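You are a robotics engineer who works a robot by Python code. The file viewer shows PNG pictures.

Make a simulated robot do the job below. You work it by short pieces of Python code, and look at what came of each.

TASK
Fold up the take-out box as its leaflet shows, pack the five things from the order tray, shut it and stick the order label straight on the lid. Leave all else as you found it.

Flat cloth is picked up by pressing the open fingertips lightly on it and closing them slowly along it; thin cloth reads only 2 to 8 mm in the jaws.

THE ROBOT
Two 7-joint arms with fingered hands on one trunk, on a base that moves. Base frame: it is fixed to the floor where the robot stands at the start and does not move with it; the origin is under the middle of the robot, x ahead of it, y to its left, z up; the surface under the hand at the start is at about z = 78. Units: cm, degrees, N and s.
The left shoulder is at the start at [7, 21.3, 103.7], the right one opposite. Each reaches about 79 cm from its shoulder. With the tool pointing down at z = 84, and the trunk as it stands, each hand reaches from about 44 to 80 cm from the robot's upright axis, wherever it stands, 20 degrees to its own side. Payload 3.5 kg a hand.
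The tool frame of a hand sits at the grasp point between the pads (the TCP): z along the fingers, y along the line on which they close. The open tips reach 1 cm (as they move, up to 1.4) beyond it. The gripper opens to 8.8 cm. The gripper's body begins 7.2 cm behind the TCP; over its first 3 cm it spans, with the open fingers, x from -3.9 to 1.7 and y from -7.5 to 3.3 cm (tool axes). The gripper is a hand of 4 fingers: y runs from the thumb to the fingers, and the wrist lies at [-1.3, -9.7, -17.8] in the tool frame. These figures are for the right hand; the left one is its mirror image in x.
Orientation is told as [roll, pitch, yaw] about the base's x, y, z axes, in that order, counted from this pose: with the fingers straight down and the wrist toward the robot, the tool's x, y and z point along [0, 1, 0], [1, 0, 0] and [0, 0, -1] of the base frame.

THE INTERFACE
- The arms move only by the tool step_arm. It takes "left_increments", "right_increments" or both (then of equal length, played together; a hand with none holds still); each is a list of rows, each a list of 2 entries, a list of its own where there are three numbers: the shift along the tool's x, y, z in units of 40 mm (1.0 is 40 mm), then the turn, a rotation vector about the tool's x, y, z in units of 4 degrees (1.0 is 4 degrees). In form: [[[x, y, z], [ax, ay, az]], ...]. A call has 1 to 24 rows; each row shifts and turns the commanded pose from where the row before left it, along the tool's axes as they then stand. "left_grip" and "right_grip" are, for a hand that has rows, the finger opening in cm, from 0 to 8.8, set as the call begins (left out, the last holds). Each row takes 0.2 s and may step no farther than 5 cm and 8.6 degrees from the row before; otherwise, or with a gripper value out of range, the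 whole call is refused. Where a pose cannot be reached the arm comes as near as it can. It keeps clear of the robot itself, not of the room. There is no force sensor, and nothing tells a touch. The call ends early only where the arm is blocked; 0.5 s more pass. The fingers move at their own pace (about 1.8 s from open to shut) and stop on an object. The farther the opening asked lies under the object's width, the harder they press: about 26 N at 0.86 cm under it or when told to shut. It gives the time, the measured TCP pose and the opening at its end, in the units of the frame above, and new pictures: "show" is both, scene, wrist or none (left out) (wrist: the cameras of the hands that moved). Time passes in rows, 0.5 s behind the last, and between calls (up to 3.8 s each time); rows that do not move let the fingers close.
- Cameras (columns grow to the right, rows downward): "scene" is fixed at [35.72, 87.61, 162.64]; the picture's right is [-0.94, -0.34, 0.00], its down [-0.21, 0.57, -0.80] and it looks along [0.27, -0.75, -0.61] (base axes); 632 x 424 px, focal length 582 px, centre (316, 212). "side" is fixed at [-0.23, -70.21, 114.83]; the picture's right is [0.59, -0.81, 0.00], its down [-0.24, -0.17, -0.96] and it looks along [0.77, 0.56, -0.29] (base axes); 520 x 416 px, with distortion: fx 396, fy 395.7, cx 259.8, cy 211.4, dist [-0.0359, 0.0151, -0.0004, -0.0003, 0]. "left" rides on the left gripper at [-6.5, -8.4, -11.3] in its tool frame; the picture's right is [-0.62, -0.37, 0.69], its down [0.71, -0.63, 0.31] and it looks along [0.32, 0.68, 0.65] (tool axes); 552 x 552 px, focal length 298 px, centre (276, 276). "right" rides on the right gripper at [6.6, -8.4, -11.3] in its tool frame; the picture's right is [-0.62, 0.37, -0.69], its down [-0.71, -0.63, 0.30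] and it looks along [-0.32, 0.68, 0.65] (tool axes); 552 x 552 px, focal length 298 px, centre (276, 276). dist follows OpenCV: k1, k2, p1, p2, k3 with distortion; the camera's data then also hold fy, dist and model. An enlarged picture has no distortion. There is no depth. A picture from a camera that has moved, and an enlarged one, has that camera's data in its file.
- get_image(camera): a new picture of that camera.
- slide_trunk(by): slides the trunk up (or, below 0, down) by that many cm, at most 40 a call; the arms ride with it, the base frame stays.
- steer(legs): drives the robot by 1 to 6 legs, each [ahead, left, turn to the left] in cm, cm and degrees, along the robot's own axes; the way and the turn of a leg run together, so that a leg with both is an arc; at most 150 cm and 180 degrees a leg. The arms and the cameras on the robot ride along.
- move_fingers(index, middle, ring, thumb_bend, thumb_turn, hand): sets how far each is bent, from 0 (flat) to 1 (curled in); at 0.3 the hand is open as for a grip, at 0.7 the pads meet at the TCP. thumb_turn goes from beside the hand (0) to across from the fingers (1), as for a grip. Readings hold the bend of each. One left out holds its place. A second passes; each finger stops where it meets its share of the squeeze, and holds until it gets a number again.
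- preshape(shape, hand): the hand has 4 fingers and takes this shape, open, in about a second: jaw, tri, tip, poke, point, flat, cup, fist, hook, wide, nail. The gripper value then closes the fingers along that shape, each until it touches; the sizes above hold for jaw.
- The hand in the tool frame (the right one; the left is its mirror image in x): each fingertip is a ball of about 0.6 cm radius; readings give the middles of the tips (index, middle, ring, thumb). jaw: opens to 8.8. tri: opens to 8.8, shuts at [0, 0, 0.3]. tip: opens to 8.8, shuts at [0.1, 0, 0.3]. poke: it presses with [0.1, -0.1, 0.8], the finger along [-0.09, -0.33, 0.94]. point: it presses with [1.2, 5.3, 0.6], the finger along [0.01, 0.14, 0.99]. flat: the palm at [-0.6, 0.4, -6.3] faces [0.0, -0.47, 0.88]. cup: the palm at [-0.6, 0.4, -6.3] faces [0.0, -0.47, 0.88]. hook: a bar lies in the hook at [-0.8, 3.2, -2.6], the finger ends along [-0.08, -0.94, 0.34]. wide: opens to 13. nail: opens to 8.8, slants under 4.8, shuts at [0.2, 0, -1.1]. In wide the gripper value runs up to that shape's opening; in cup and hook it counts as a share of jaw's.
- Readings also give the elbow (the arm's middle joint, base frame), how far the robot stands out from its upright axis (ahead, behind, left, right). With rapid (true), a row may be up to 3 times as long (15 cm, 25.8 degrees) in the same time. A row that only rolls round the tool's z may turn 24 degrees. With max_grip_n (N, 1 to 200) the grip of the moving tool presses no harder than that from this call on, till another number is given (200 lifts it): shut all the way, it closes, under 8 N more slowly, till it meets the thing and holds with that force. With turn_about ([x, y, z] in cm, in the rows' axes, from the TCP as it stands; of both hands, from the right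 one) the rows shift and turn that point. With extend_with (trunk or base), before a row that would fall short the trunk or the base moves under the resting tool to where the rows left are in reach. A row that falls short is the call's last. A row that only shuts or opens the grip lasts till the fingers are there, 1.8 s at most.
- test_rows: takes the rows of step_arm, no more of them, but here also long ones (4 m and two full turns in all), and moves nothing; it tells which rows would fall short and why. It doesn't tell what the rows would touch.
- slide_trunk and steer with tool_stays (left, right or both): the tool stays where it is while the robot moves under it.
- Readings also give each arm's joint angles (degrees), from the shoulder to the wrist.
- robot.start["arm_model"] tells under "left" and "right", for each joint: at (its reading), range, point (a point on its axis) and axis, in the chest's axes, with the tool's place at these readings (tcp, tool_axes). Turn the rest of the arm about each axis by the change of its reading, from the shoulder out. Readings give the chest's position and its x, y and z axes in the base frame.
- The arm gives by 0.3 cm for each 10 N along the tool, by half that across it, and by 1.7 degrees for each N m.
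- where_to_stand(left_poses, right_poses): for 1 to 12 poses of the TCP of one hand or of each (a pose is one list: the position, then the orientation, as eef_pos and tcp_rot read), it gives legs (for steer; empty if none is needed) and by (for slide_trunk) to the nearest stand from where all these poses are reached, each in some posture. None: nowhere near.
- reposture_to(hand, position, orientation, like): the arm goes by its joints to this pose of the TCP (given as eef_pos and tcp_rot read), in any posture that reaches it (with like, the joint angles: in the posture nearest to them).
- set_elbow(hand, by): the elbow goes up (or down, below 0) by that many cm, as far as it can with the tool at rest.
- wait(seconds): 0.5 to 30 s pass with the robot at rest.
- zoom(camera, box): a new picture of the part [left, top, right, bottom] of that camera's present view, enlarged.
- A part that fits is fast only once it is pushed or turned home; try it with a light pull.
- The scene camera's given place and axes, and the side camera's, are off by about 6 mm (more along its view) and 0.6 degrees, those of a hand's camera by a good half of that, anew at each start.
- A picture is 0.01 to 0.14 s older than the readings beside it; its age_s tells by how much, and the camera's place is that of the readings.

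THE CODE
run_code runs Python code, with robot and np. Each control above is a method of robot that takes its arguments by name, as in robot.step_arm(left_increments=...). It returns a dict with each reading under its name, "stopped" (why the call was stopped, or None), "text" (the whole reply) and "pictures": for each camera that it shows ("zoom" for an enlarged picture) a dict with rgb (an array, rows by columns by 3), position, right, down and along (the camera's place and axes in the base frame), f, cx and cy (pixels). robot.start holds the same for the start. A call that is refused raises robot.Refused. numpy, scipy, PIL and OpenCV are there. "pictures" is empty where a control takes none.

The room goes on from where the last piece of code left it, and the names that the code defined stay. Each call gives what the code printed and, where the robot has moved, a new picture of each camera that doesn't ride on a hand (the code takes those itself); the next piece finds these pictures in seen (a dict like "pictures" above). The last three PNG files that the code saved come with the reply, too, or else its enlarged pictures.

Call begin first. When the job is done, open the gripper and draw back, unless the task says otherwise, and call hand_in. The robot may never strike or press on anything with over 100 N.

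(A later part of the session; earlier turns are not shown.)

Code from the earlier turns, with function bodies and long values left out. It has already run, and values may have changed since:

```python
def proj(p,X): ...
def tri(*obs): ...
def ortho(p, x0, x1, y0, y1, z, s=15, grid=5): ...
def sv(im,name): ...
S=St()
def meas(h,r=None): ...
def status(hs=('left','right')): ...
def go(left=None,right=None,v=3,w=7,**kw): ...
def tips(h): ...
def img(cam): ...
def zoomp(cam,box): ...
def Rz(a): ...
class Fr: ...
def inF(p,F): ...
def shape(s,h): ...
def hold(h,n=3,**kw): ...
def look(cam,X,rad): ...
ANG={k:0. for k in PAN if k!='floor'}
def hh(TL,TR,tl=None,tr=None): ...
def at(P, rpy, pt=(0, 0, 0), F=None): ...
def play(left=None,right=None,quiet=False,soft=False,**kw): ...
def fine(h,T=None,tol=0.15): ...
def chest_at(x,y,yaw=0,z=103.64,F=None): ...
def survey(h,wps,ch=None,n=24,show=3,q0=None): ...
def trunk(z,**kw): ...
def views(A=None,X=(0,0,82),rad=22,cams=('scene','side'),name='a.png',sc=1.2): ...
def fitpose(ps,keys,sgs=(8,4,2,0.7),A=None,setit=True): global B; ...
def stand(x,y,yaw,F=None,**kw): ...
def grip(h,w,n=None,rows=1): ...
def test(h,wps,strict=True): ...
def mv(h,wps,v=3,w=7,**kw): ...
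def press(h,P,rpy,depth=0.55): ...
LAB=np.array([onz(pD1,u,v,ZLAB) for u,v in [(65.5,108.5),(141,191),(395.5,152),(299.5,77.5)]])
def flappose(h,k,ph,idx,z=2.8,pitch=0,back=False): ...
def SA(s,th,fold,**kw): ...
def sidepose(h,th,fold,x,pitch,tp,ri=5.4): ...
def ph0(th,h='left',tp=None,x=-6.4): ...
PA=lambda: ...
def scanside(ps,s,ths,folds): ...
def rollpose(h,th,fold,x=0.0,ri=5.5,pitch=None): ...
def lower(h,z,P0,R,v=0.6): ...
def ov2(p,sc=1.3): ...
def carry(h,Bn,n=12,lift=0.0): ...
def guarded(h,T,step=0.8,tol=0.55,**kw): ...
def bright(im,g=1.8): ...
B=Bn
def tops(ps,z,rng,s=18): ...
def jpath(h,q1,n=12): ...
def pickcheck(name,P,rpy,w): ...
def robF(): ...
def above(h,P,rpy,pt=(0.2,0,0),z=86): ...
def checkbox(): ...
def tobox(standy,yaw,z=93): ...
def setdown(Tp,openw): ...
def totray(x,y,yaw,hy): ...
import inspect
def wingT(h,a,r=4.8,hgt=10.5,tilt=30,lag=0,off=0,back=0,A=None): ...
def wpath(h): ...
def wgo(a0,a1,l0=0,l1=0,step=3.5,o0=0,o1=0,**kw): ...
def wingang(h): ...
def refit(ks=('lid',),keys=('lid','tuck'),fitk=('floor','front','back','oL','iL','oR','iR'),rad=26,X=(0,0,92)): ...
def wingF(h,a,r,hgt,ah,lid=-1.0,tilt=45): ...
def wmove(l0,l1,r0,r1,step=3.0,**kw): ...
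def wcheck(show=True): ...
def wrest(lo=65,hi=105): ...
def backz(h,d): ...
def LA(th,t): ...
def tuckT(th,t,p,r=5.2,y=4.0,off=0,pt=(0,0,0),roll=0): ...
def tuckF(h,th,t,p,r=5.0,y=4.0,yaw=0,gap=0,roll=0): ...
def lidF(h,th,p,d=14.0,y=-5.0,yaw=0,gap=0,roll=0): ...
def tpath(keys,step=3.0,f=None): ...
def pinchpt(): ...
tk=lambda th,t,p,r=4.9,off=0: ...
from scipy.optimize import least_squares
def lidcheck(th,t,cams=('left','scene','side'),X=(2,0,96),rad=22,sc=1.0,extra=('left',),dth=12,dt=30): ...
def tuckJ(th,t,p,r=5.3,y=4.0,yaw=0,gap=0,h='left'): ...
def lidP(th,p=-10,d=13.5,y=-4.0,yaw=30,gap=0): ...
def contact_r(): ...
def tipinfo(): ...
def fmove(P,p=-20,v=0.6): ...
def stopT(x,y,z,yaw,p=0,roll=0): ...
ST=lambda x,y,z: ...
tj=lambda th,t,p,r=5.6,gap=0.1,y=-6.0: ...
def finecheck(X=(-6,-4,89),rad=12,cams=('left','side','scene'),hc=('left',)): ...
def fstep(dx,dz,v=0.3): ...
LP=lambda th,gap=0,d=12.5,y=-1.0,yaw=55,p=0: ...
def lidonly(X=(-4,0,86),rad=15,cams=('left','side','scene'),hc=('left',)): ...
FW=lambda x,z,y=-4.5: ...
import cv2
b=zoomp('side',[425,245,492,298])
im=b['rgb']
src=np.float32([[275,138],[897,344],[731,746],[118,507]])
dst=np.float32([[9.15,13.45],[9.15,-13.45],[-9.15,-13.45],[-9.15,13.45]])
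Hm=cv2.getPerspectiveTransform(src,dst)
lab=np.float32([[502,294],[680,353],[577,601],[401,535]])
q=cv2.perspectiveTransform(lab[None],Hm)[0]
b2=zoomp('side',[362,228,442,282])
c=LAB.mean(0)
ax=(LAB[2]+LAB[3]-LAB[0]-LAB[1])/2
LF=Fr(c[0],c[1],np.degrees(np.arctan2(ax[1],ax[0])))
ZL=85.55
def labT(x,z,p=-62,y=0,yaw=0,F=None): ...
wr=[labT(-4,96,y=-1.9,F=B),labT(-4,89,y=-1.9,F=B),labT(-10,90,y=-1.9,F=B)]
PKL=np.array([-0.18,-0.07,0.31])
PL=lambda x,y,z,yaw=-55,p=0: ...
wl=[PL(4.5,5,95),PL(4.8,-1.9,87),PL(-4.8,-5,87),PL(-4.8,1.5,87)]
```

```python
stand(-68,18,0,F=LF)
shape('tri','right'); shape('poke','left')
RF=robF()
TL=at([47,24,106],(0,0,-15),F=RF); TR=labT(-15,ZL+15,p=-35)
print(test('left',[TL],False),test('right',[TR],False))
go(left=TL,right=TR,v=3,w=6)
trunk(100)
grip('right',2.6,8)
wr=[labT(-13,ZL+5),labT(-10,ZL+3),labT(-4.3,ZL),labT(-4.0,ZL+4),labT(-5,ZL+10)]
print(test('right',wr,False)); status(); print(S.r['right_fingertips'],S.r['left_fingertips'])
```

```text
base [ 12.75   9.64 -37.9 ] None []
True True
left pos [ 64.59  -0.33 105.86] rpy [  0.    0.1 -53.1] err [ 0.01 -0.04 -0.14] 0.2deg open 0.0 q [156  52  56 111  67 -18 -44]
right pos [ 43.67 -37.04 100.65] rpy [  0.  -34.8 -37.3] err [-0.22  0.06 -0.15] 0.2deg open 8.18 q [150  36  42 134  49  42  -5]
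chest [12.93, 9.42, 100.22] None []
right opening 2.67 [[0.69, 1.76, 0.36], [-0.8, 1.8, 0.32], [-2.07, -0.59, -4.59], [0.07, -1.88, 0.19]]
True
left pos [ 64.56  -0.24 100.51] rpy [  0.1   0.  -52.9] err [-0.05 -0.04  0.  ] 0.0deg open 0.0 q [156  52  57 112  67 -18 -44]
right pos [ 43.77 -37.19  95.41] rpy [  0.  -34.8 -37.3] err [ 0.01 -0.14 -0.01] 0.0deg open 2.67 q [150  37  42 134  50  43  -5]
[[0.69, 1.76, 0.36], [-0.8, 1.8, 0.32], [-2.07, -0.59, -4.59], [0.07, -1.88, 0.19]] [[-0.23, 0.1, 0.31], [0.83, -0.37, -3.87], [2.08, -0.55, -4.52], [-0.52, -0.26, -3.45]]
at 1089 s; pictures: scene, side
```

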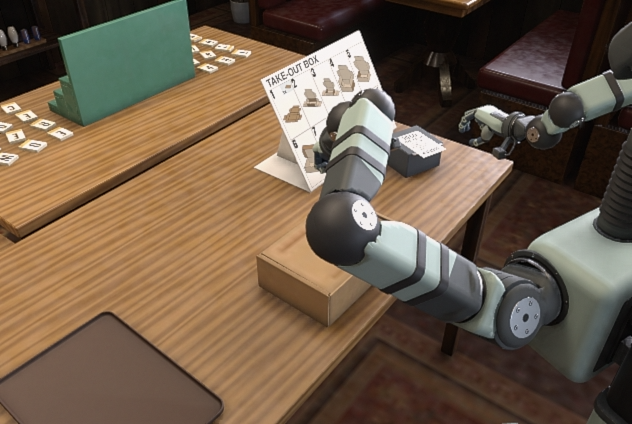

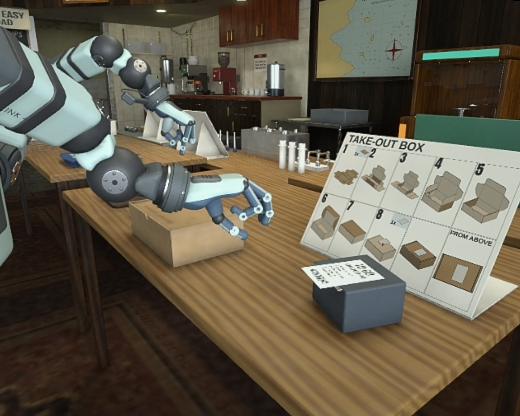

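```python
mv('right',[labT(-12,ZL+6,p=-55)],v=2,w=5); fine('right')
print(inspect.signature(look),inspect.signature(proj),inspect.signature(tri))
def lz(cam,X,rad=8): return look(cam,np.array(X,float),rad)
def drawpoly(p,P,col=(255,0,0)):
    im=np.ascontiguousarray(p['rgb']).copy(); uv=np.array([proj(p,x) for x in P]).reshape(len(P),-1)[:,:2]
    cv2.polylines(im,[np.round(uv*16).astype(np.int32)],True,col,1,cv2.LINE_AA,4); return im
def hst(ims):
    H=max(i.shape[0] for i in ims); return np.hstack([np.pad(i,((0,H-i.shape[0]),(0,0),(0,0))) for i in ims])
LP3=[lz(c,LAB.mean(0)) for c in ('right','side','scene')]
sv(hst([drawpoly(p,LAB) for p in LP3]),'a.png')
```

```text
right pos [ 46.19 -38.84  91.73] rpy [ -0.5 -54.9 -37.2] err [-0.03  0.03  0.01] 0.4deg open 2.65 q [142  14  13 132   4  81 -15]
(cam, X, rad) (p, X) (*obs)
at 1091 s; pictures: scene, side, a.png
```

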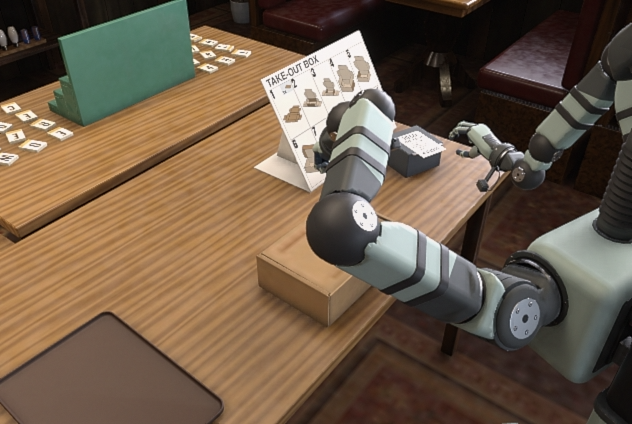

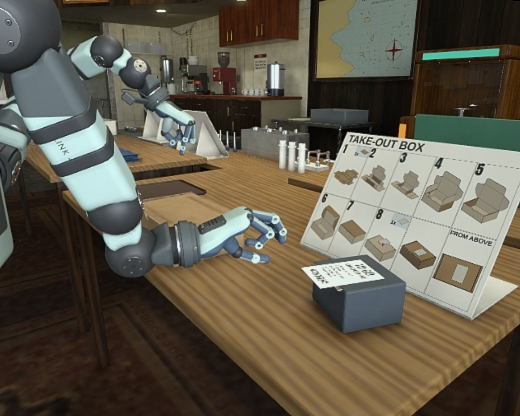

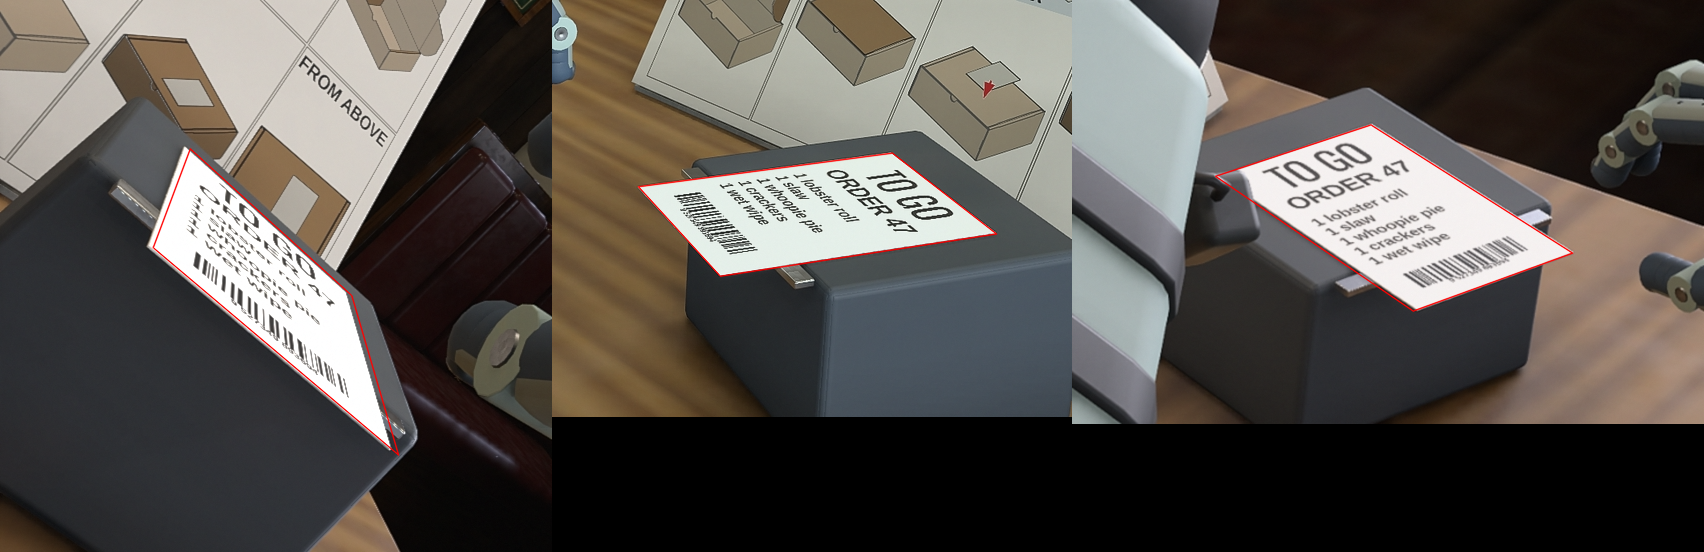

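```python
ZL=85.45
def labT(x,z,p=-62,y=0,yaw=0,F=None): return at([x,y,z],(0,p,yaw),(0,-0.3,0.3),F or LF)
mv('right',[labT(-9,ZL)],v=1.5,w=4); fine('right')
guarded('right',labT(-4.15,ZL),step=0.9); fine('right')
print(np.array([LF.l(t) for t in tips('right')]).round(2))
LP3=[lz(c,LF.w([-3,0,85.3]),7) for c in ('right','side','scene')]
sv(hst([p['rgb'] for p in LP3]),'a.png')
```

```text
right pos [ 48.5  -40.77  85.87] rpy [ -0.1 -62.  -37.1] err [-0.2  -0.01  0.01] 0.1deg open 2.65 q [125   0   3 119  -6  94  -8]
right pos [ 52.43 -43.76  85.75] rpy [  0.  -62.2 -37.1] err [-0.13 -0.06 -0.11] 0.3deg open 2.65 q [122   1   4 108  -5  85  -9]
[[-3.18  0.59 87.45]
 [-3.05 -0.91 87.39]
 [-8.64 -2.17 87.52]
 [-5.06 -0.09 84.06]]
at 1098 s; pictures: scene, side, a.png
```

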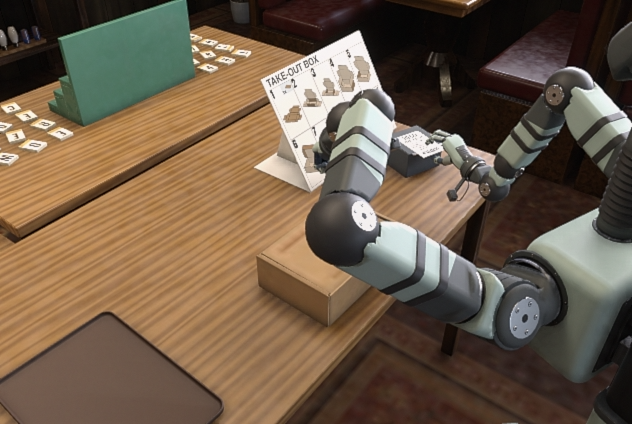

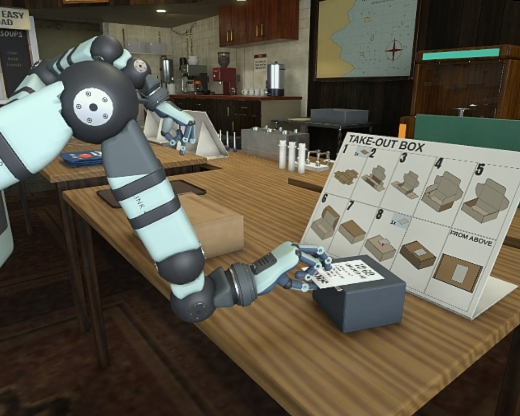

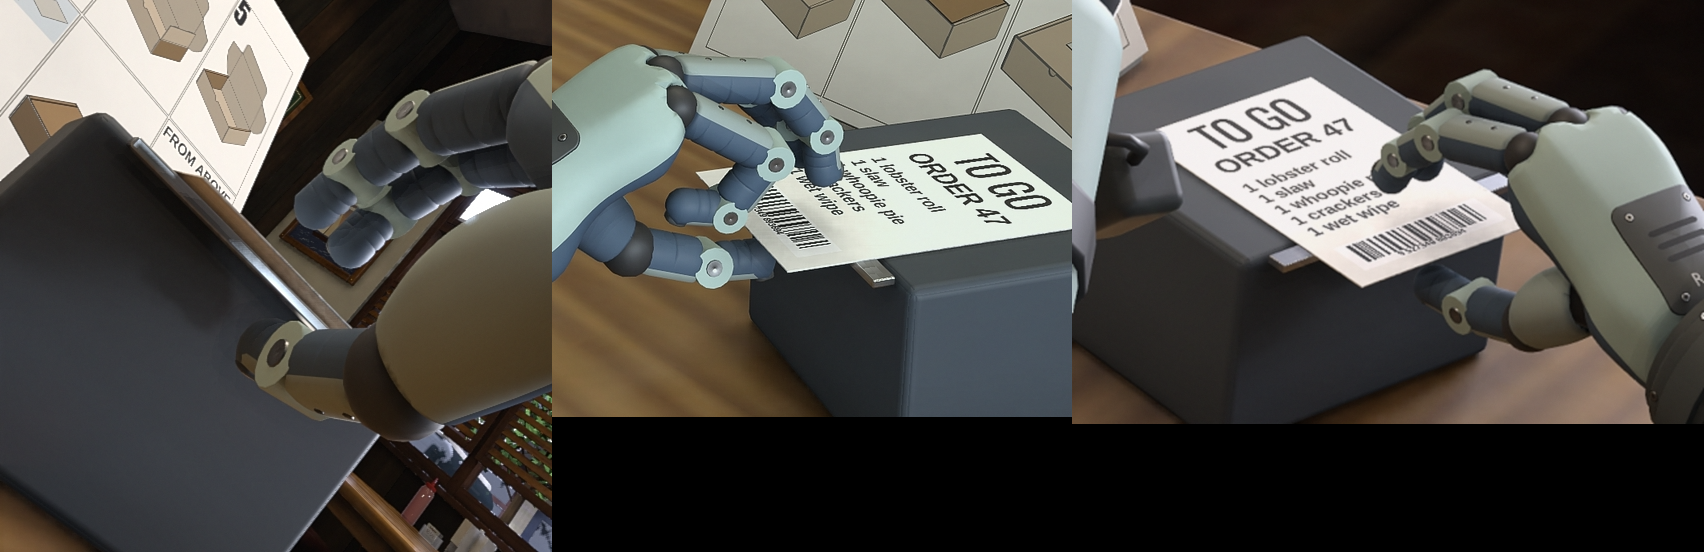

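```python
grip('right',0,8); hold('right',4)
print(np.array([LF.l(t) for t in tips('right')]).round(2), S.r['right_fingertips'])
def lview(X,rad=8,name='a.png',P=None,cams=('right','side','scene')):
    S.LP=[lz(c,X,rad) for c in cams]
    sv(hst([p['rgb'] if P is None else drawpoly(p,P) for p in S.LP]),name)
lview(LF.w([-1,0,85.3]),8,P=LAB)
```

```text
right opening 0.12 [[0.78, 0.4, 0.25], [-0.76, 0.39, 0.29], [-2.08, -0.6, -4.71], [0.02, -0.83, 0.2]]
[[-3.86  0.65 85.97]
 [-3.88 -0.85 86.13]
 [-9.28 -2.23 87.85]
 [-4.51 -0.09 85.06]] [[0.76, 0.28, 0.35], [-0.74, 0.41, 0.26], [-2.1, -0.6, -5.32], [0.02, -0.83, 0.2]]
at 1101 s; pictures: scene, side, a.png
```

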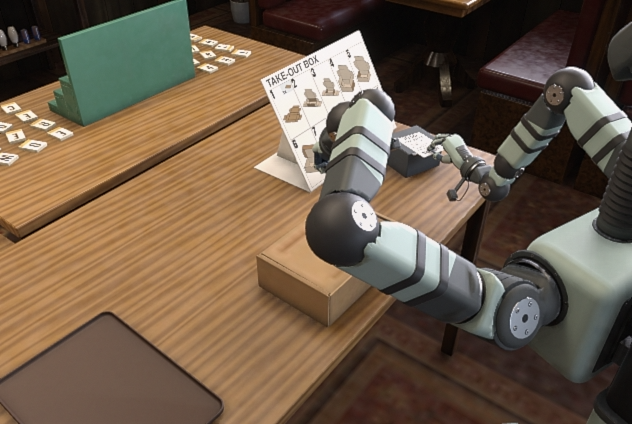

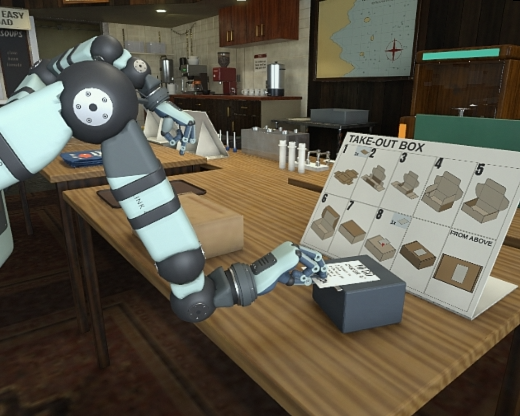

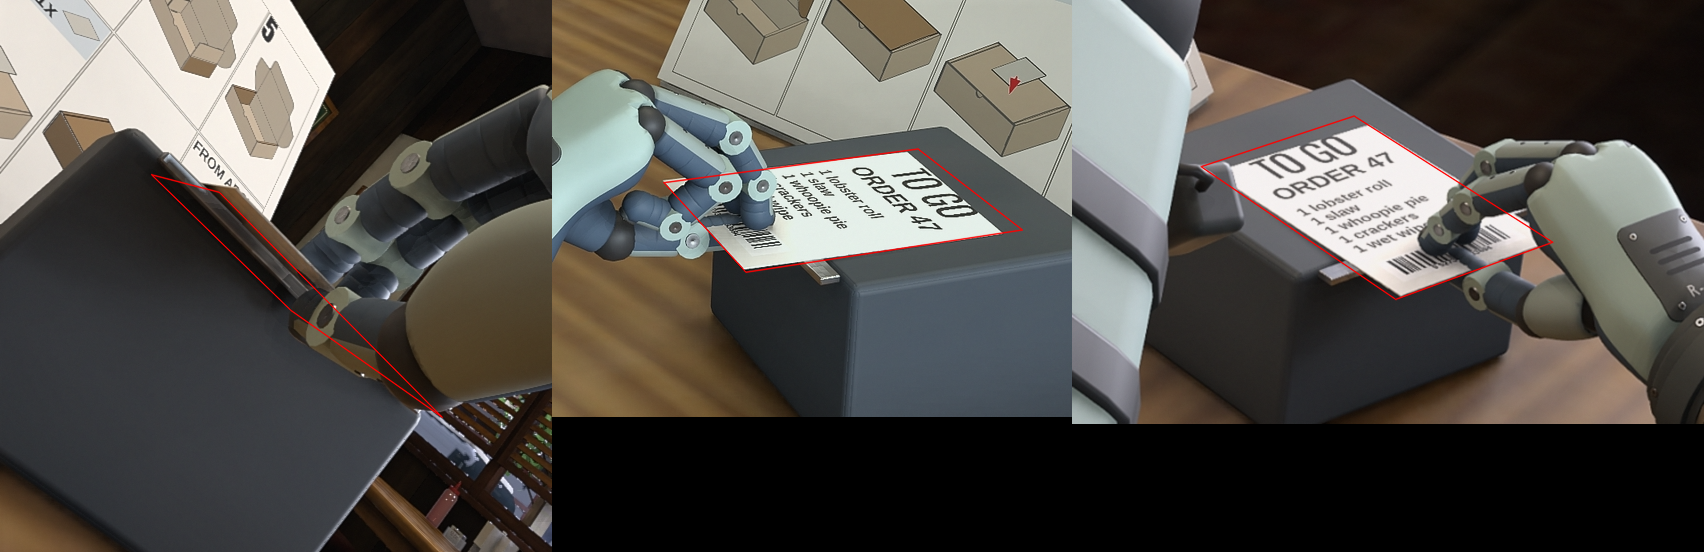

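```python
mv('right',[labT(-4.05,ZL+2)],v=0.5); hold('right',2)
lview(LF.w([-1,0,86]),8,P=LAB)
mv('right',[labT(-3.9,ZL+4.2)],v=0.6); hold('right',2)
lview(LF.w([-1,0,87]),8,P=LAB,name='b.png'); print(S.r['right_opening'],S.r['right_fingertips'])
```

```text
right pos [ 52.62 -43.78  87.68] rpy [  0.2 -61.7 -37.4] err [-0.02 -0.02 -0.18] 0.3deg open 0.13 q [126   2   4 109  -5  82 -10]
right pos [ 52.62 -43.89  90.17] rpy [  0.2 -61.8 -37.4] err [-0.14 -0.04  0.11] 0.2deg open 0.05 q [130   3   5 111  -4  80 -10]
0.05 [[0.67, 0.22, 0.29], [-0.76, 0.23, 0.37], [-2.09, -0.28, -5.46], [0.01, -0.6, 0.11]]
at 1104 s; pictures: scene, side, a.png, b.png
```

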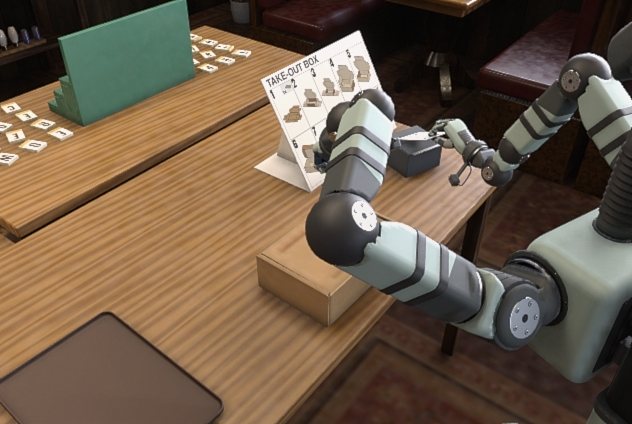

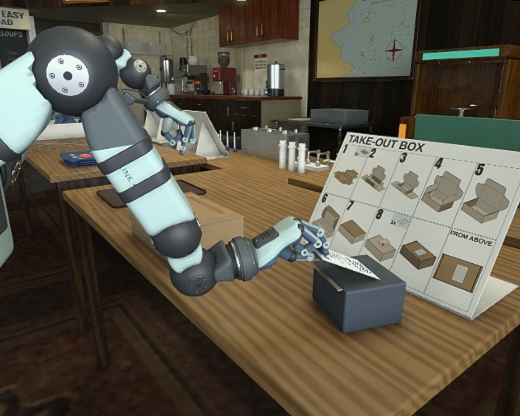

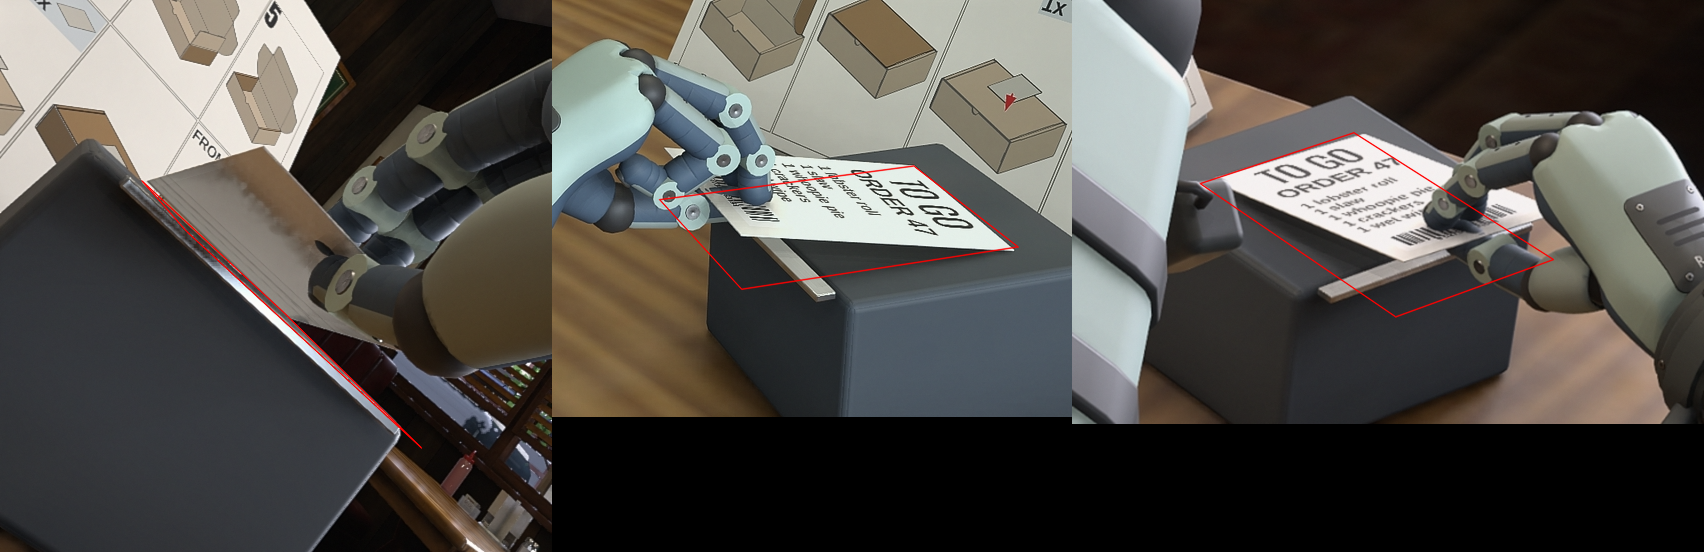

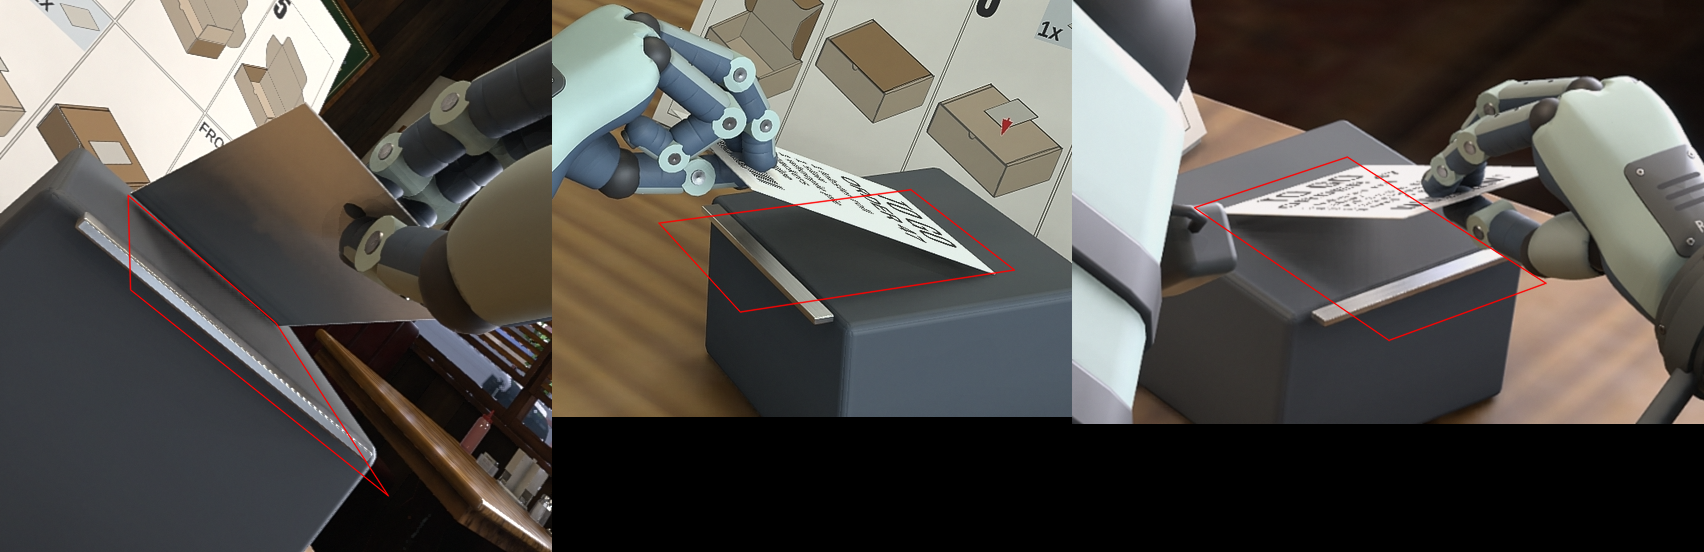

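```python
mv('right',[labT(-4.2,ZL+6.5)],v=0.6); mv('right',[labT(-5,ZL+10)],v=1.0); hold('right',3)
print(S.r['right_opening'],S.r['right_fingertips'])
lview(LF.w([-1,0,93]),8,name='b.png')
```

```text
right pos [ 52.48 -43.78  92.22] rpy [  0.2 -61.8 -37.4] err [-0.04 -0.11 -0.14] 0.2deg open 0.04 q [134   4   6 113  -4  78 -11]
right pos [ 51.8  -43.17  96.03] rpy [  0.2 -61.7 -37.4] err [-0.08  0.01  0.17] 0.3deg open 0.04 q [140   8   9 116  -2  74 -13]
0.04 [[0.67, 0.22, 0.29], [-0.68, 0.22, 0.27], [-2.09, -0.28, -5.46], [0.01, -0.6, 0.11]]
at 1107 s; pictures: scene, side, b.png
```

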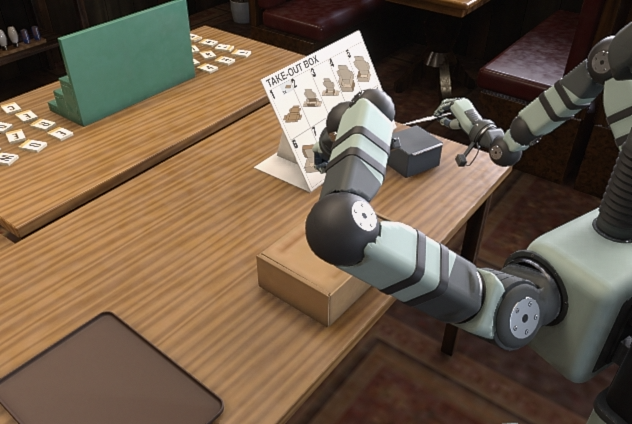

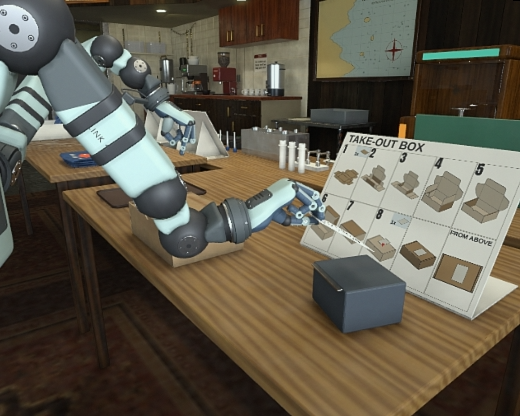

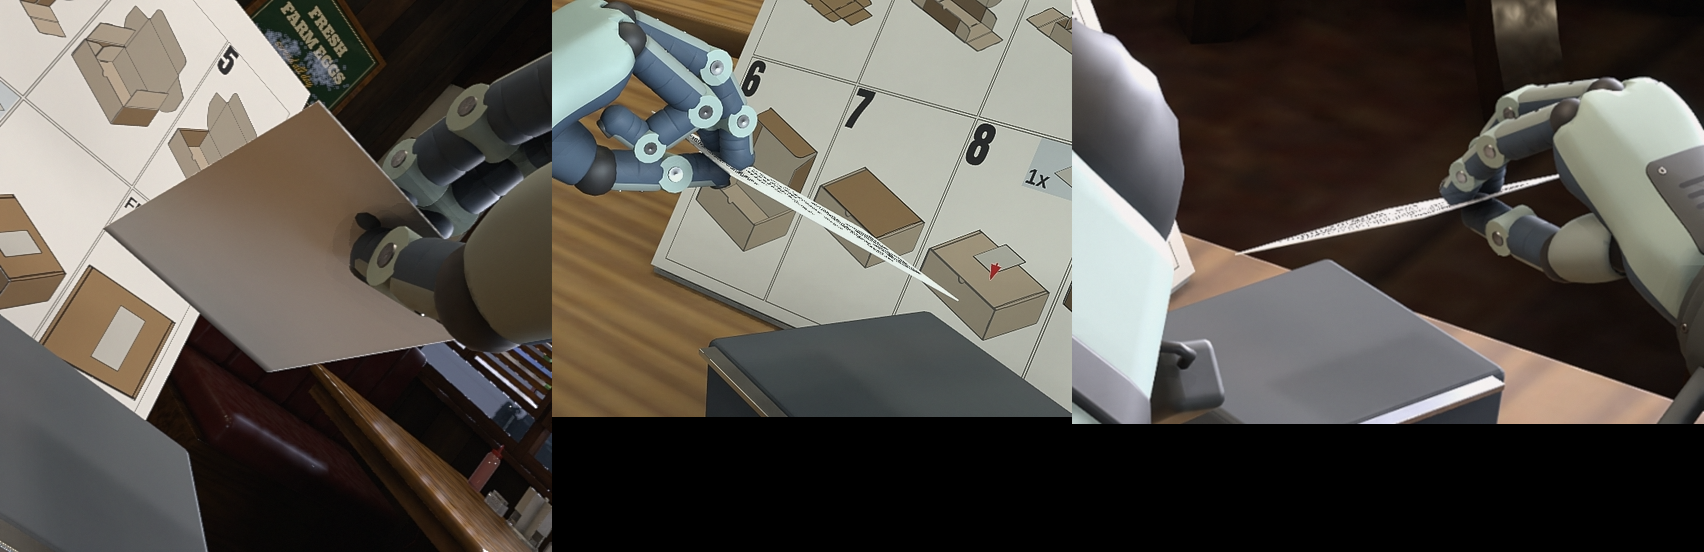

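```python
from scipy.spatial.transform import Rotation as Rot
LW,LL=7.66,11.44
LC=np.array([[-LL/2,LW/2,0],[-LL/2,-LW/2,0],[LL/2,-LW/2,0],[LL/2,LW/2,0]])  # NL,NR,FR,FL
def labcorn(v): return LC@Rot.from_euler('xyz',v[3:6],degrees=True).as_matrix().T+v[:3]
def pr(p,X): return np.array(proj(p,np.array(X,float))).ravel()[:2]
def fitlab(pts,lines,v0,wz=None):
    def res(v):
        C=labcorn(v); r=[]
        for p,i,uv,w in pts: r+=list((pr(p,C[i])-uv)*w)
        for p,i,j,uv,w in lines:
            a,b=pr(p,C[i]),pr(p,C[j]); d=(b-a)/np.linalg.norm(b-a); q=np.array(uv)-a; r.append((d[0]*q[1]-d[1]*q[0])*w)
        return r
    s=least_squares(res,v0); print('fit',s.x.round(2),'res',np.round(s.fun,1)); return s.x
R_,S_,C_=S.LP
v0=np.r_[LF.w([-1.3,0,93.2]),0,33,LF.yaw]
v=fitlab([(R_,0,(319,101),1),(R_,3,(104,229),1),(R_,2,(268,372),1),(S_,2,(406,300),1),(C_,3,(165,254),1)],[(R_,1,2,(462,343),1),(R_,0,1,(440,237),1)],v0)
sv(hst([drawpoly(p,labcorn(v)) for p in S.LP]),'a.png')
Tm=meas('right'); LT=(labcorn(v)-Tm[0])@Tm[1]; print('label corners in tool frame',LT.round(2))
vr=fitlab([(R_,0,(319,101),1),(R_,3,(104,229),1),(R_,2,(268,372),1)],[(R_,1,2,(462,343),1),(R_,0,1,(440,237),1)],v0)
print(((labcorn(vr)-Tm[0])@Tm[1]).round(2))
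stand(-63,10,-17); status()
```

```text
fit [ 54.71 -45.24  93.31   1.45  31.32 -37.66] res [ 0.   1.7  1.  -0.8  2.2  1.  -1.6  0.9 -4.3  1.3 -0.7  0.9]
label corners in tool frame [[ 3.99 -0.27 -1.31]
 [-3.67 -0.49 -1.38]
 [-3.75 -1.11 10.05]
 [ 3.9  -0.9  10.11]]
fit [ 54.73 -45.23  93.29   1.74  31.45 -37.5 ] res [-0.3  0.8 -0.3 -1.3  0.4  1.3 -0.6  0.4]
[[ 4.   -0.26 -1.3 ]
 [-3.65 -0.5  -1.35]
 [-3.71 -1.15 10.07]
 [ 3.95 -0.91 10.12]]
base [  7.11  29.06 -34.9 ] None []
left pos [ 59.59  21.66 100.57] rpy [  0.1   0.1 -50.3] err [0. 0. 0.] 0.0deg open 0.0 q [156  52  57 112  68 -18 -44]
right pos [ 48.99 -21.89  96.  ] rpy [  0.2 -61.8 -34.7] err [0. 0. 0.] 0.0deg open 0.04 q [140   8   9 116  -2  74 -13]
at 1110 s; pictures: scene, side, a.png
```

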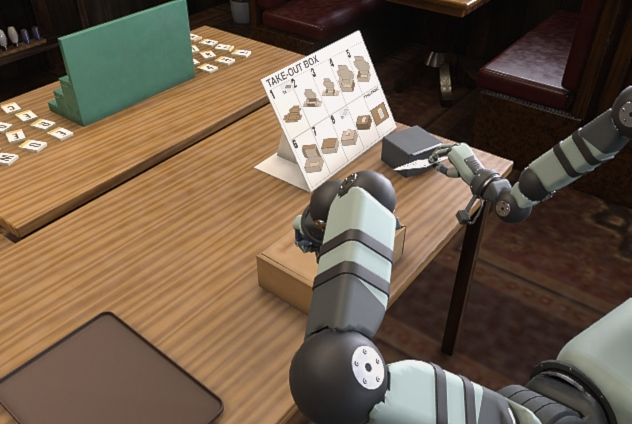

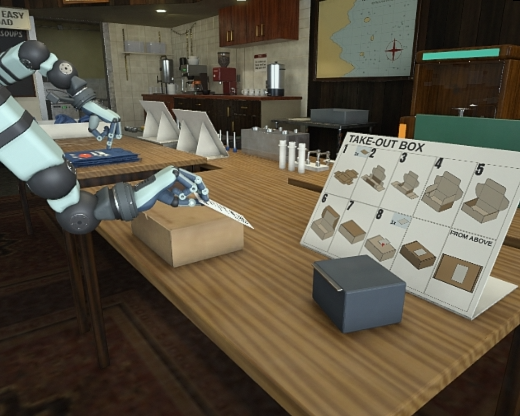

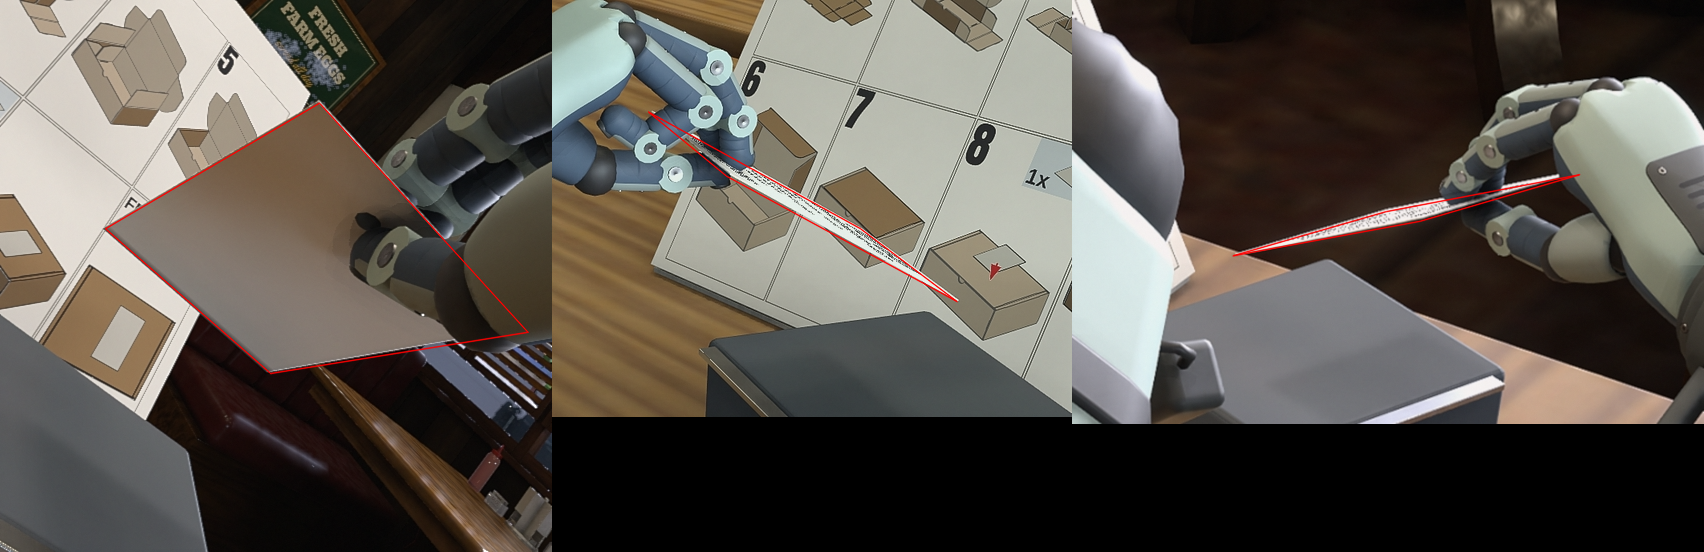

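```python
ex=(LT[2]+LT[3]-LT[0]-LT[1]); ex/=np.linalg.norm(ex); ey=(LT[0]+LT[3]-LT[1]-LT[2]); ey-=ex*(ey@ex); ey/=np.linalg.norm(ey)
RLT=np.c_[ex,ey,np.cross(ex,ey)]; FE=(LT[2]+LT[3])/2
def placeT(x,y,z,al=31.3,yaw=0):
    Rl=Rz(B.yaw+yaw)@Rot.from_euler('y',al,degrees=True).as_matrix(); R=Rl@RLT.T
    return (B.w([x,y,z])-R@FE,R)
TL=PL(3,14,97,yaw=-55)
wr=[placeT(4,-10,91),placeT(5.7,-1.9,90)]
print(test('left',[TL],False),test('right',wr+[placeT(5.7,-1.9,86.3),placeT(5.7,-1.9,83.2),placeT(0,-1.9,83.2)],False),hh(TL,wr[-1]))
mv('left',[TL],v=2.5)
mv('right',wr,v=1.8,w=3); mv('right',[placeT(5.7,-1.9,88.3)],v=0.8); fine('right')
ANG['front']=90.5
ps=[look('side',B.w([0,0,84]),19),look('scene',B.w([0,0,84]),19),img('left'),img('right')]
fitpose(ps,['floor','oL','oR','front'],(3,1.5,0.8))
Tm=meas('right'); C=LT@Tm[1].T+Tm[0]; print(np.array([B.l(c) for c in C]).round(2))
views(None,(0,0,86),rad=16,cams=('left','side','scene'),name='a.png',sc=1.0)
lview(C.mean(0),9,name='b.png',P=C,cams=('right','left','side'))
```

```text
True True 13.6
left pos [71.22 12.28 97.4 ] rpy [  0.1  -0.2 -73.6] err [-0.08  0.13  0.09] 0.3deg open 0.0 q [133  33  49  67  45 -39 -77]
right pos [60.66 -1.15 95.49] rpy [ -2.3 -61.5 -15.1] err [ 0.04  0.09 -0.16] 0.3deg open 0.04 q [128  -1  42 105  15  72 -20]
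right pos [60.68 -1.02 93.87] rpy [ -2.2 -61.6 -15. ] err [ 0.06  0.22 -0.08] 0.4deg open 0.04 q [127  -2  39 105  13  73 -19]
pose shift [0.09 0.26] yaw 0.30 -> [64.    0.05] -18.15 score 460
[[-4.2   1.73 94.31]
 [-4.25 -5.93 94.26]
 [ 5.53 -5.97 88.34]
 [ 5.59  1.69 88.38]]
at 1117 s; pictures: scene, side, a.png, b.png
```

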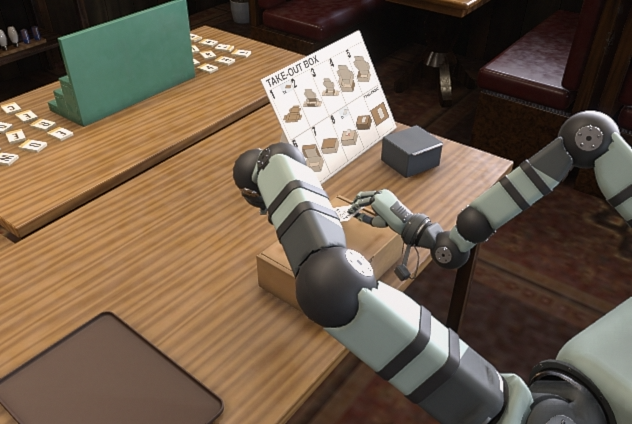

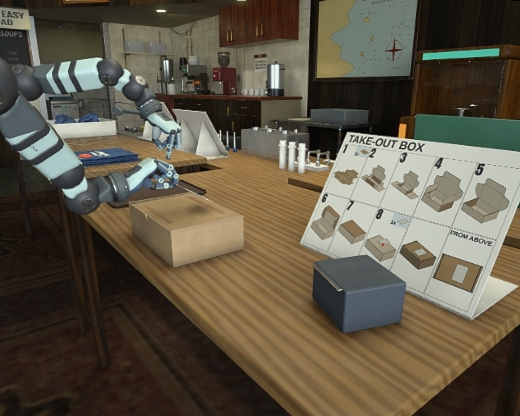

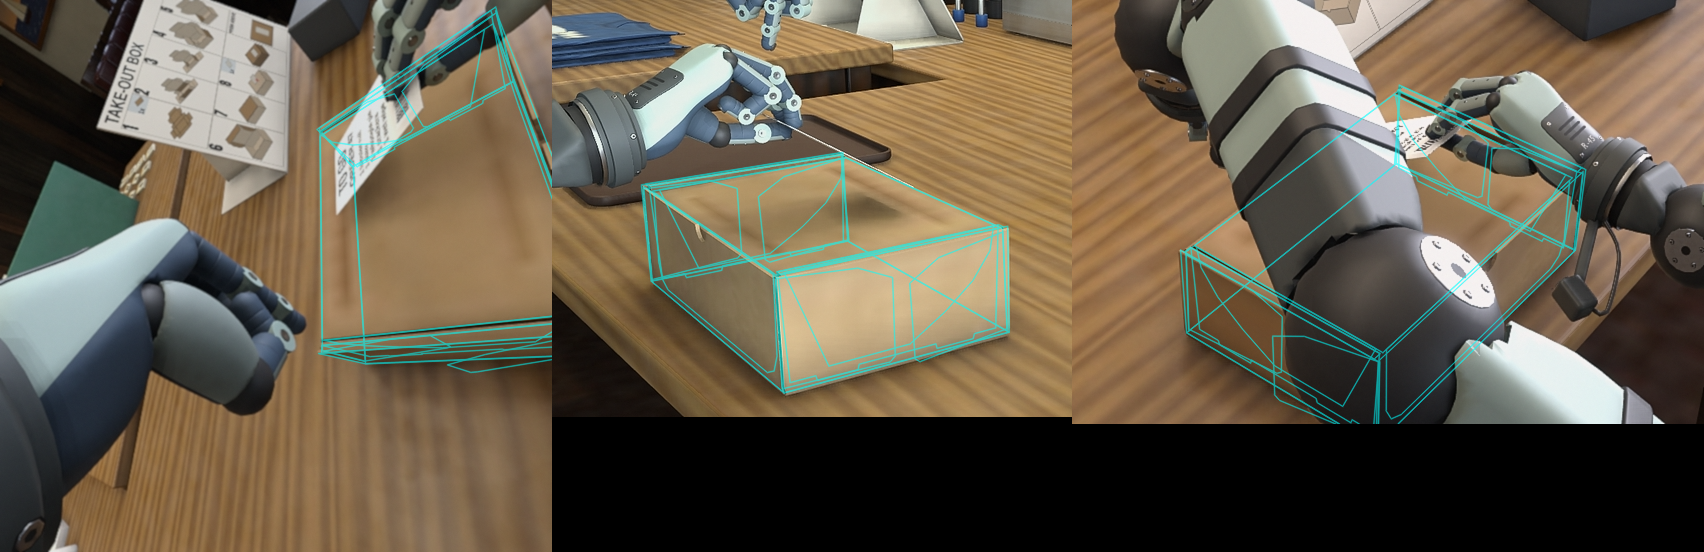

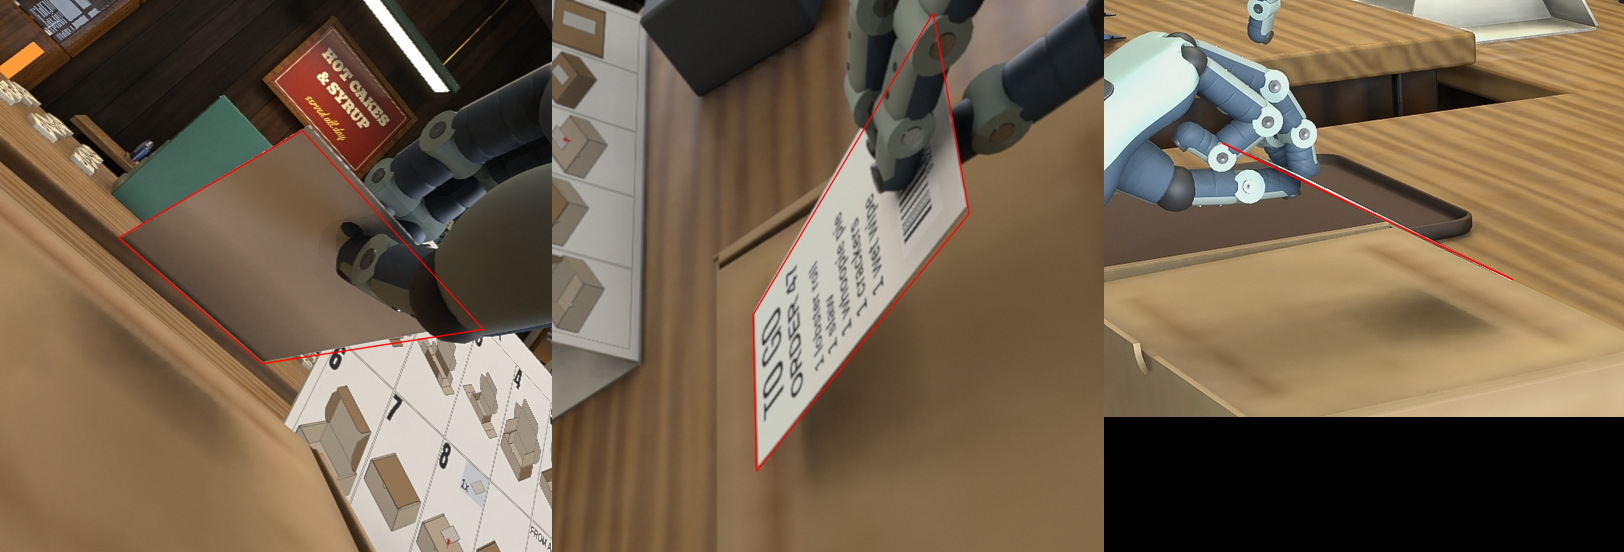

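```python
mv('right',[placeT(5.78,-1.9,86.7)],v=0.5); fine('right')
Tm=meas('right'); C=LT@Tm[1].T+Tm[0]; print(np.array([B.l(c) for c in C]).round(2))
pl=img('left')
o=ortho(inF(pl,B),-10,10,-14,14,86.2,30,True); sv(np.array(o),'a.png')
lview(C.mean(0),9,name='b.png',P=C,cams=('right','left','side'))
```

```text
right pos [60.75 -1.1  92.59] rpy [ -1.7 -61.9 -15.4] err [-0.11 -0.04  0.24] 0.4deg open 0.04 q [125  -4  38 104  12  75 -18]
[[-3.95  1.98 92.66]
 [-3.97 -5.68 92.66]
 [ 5.82 -5.71 86.74]
 [ 5.83  1.95 86.74]]
at 1119 s; pictures: scene, side, a.png, b.png
```

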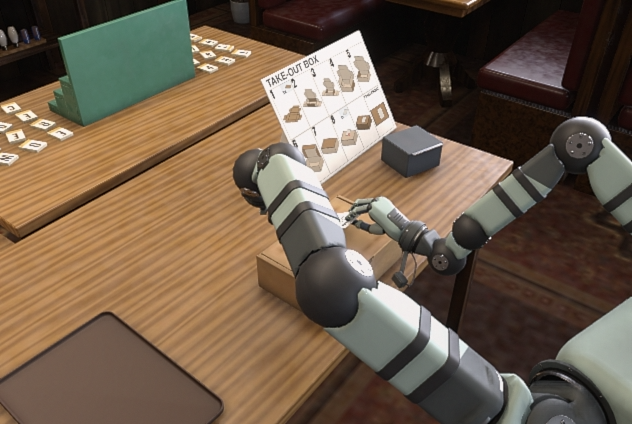

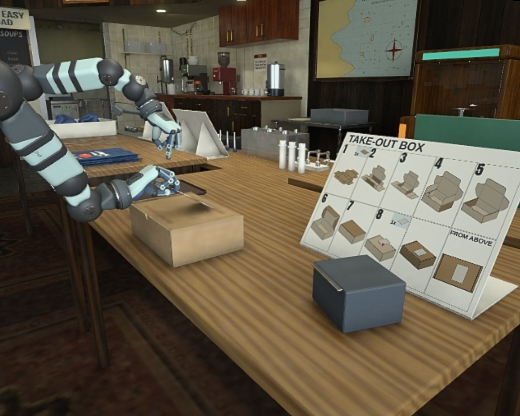

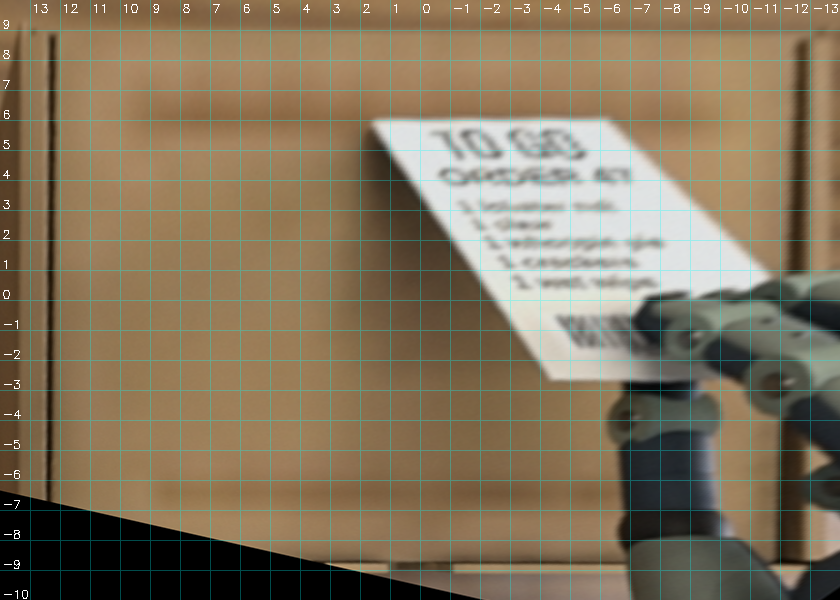

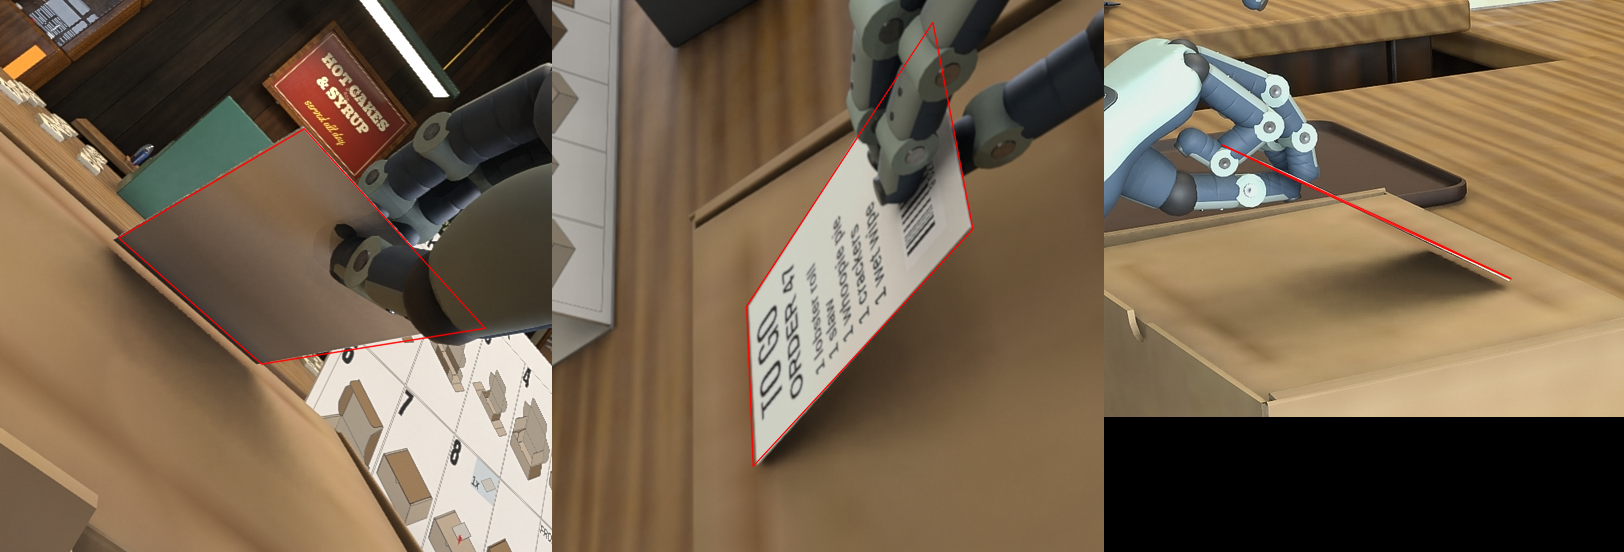

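```python
RP=S.cmd['right'][1]; PP=np.array([0.12,-0.45,0.3])
def arcT(al,dx=0): 
    a=np.radians(al); return (B.w([5.8-9.8*np.cos(a)+dx,-1.9,86.33+9.8*np.sin(a)])-RP@PP,RP)
print(arcT(31.3)[0]-S.cmd['right'][0])
play(right=[arcT(a) for a in (31.3,31.3,30,28,26,24,22,20)]); fine('right')
print(np.array([B.l(t) for t in tips('right')]).round(2))
def labcheck(al,name='b.png',x0=5.8):
    a=np.radians(al); v=np.r_[B.w([x0-LL/2*np.cos(a),-1.9,86.25+LL/2*np.sin(a)]),0,al,B.yaw]
    lview(B.w([0,-1.9,87.5]),9,name=name,P=labcorn(v),cams=('right','left','side'))
labcheck(20)
```

```text
[ 0.01  0.02 -0.39]
right pos [60.07 -0.69 90.05] rpy [ -2.4 -61.7 -14.8] err [-0.02  0.09 -0.17] 0.1deg open 0.04 q [123  -6  36 105  11  79 -18]
[[-3.08 -1.28 90.28]
 [-2.97 -2.65 90.42]
 [-8.32 -4.11 92.62]
 [-3.62 -1.97 89.66]]
at 1122 s; pictures: scene, side, b.png
```

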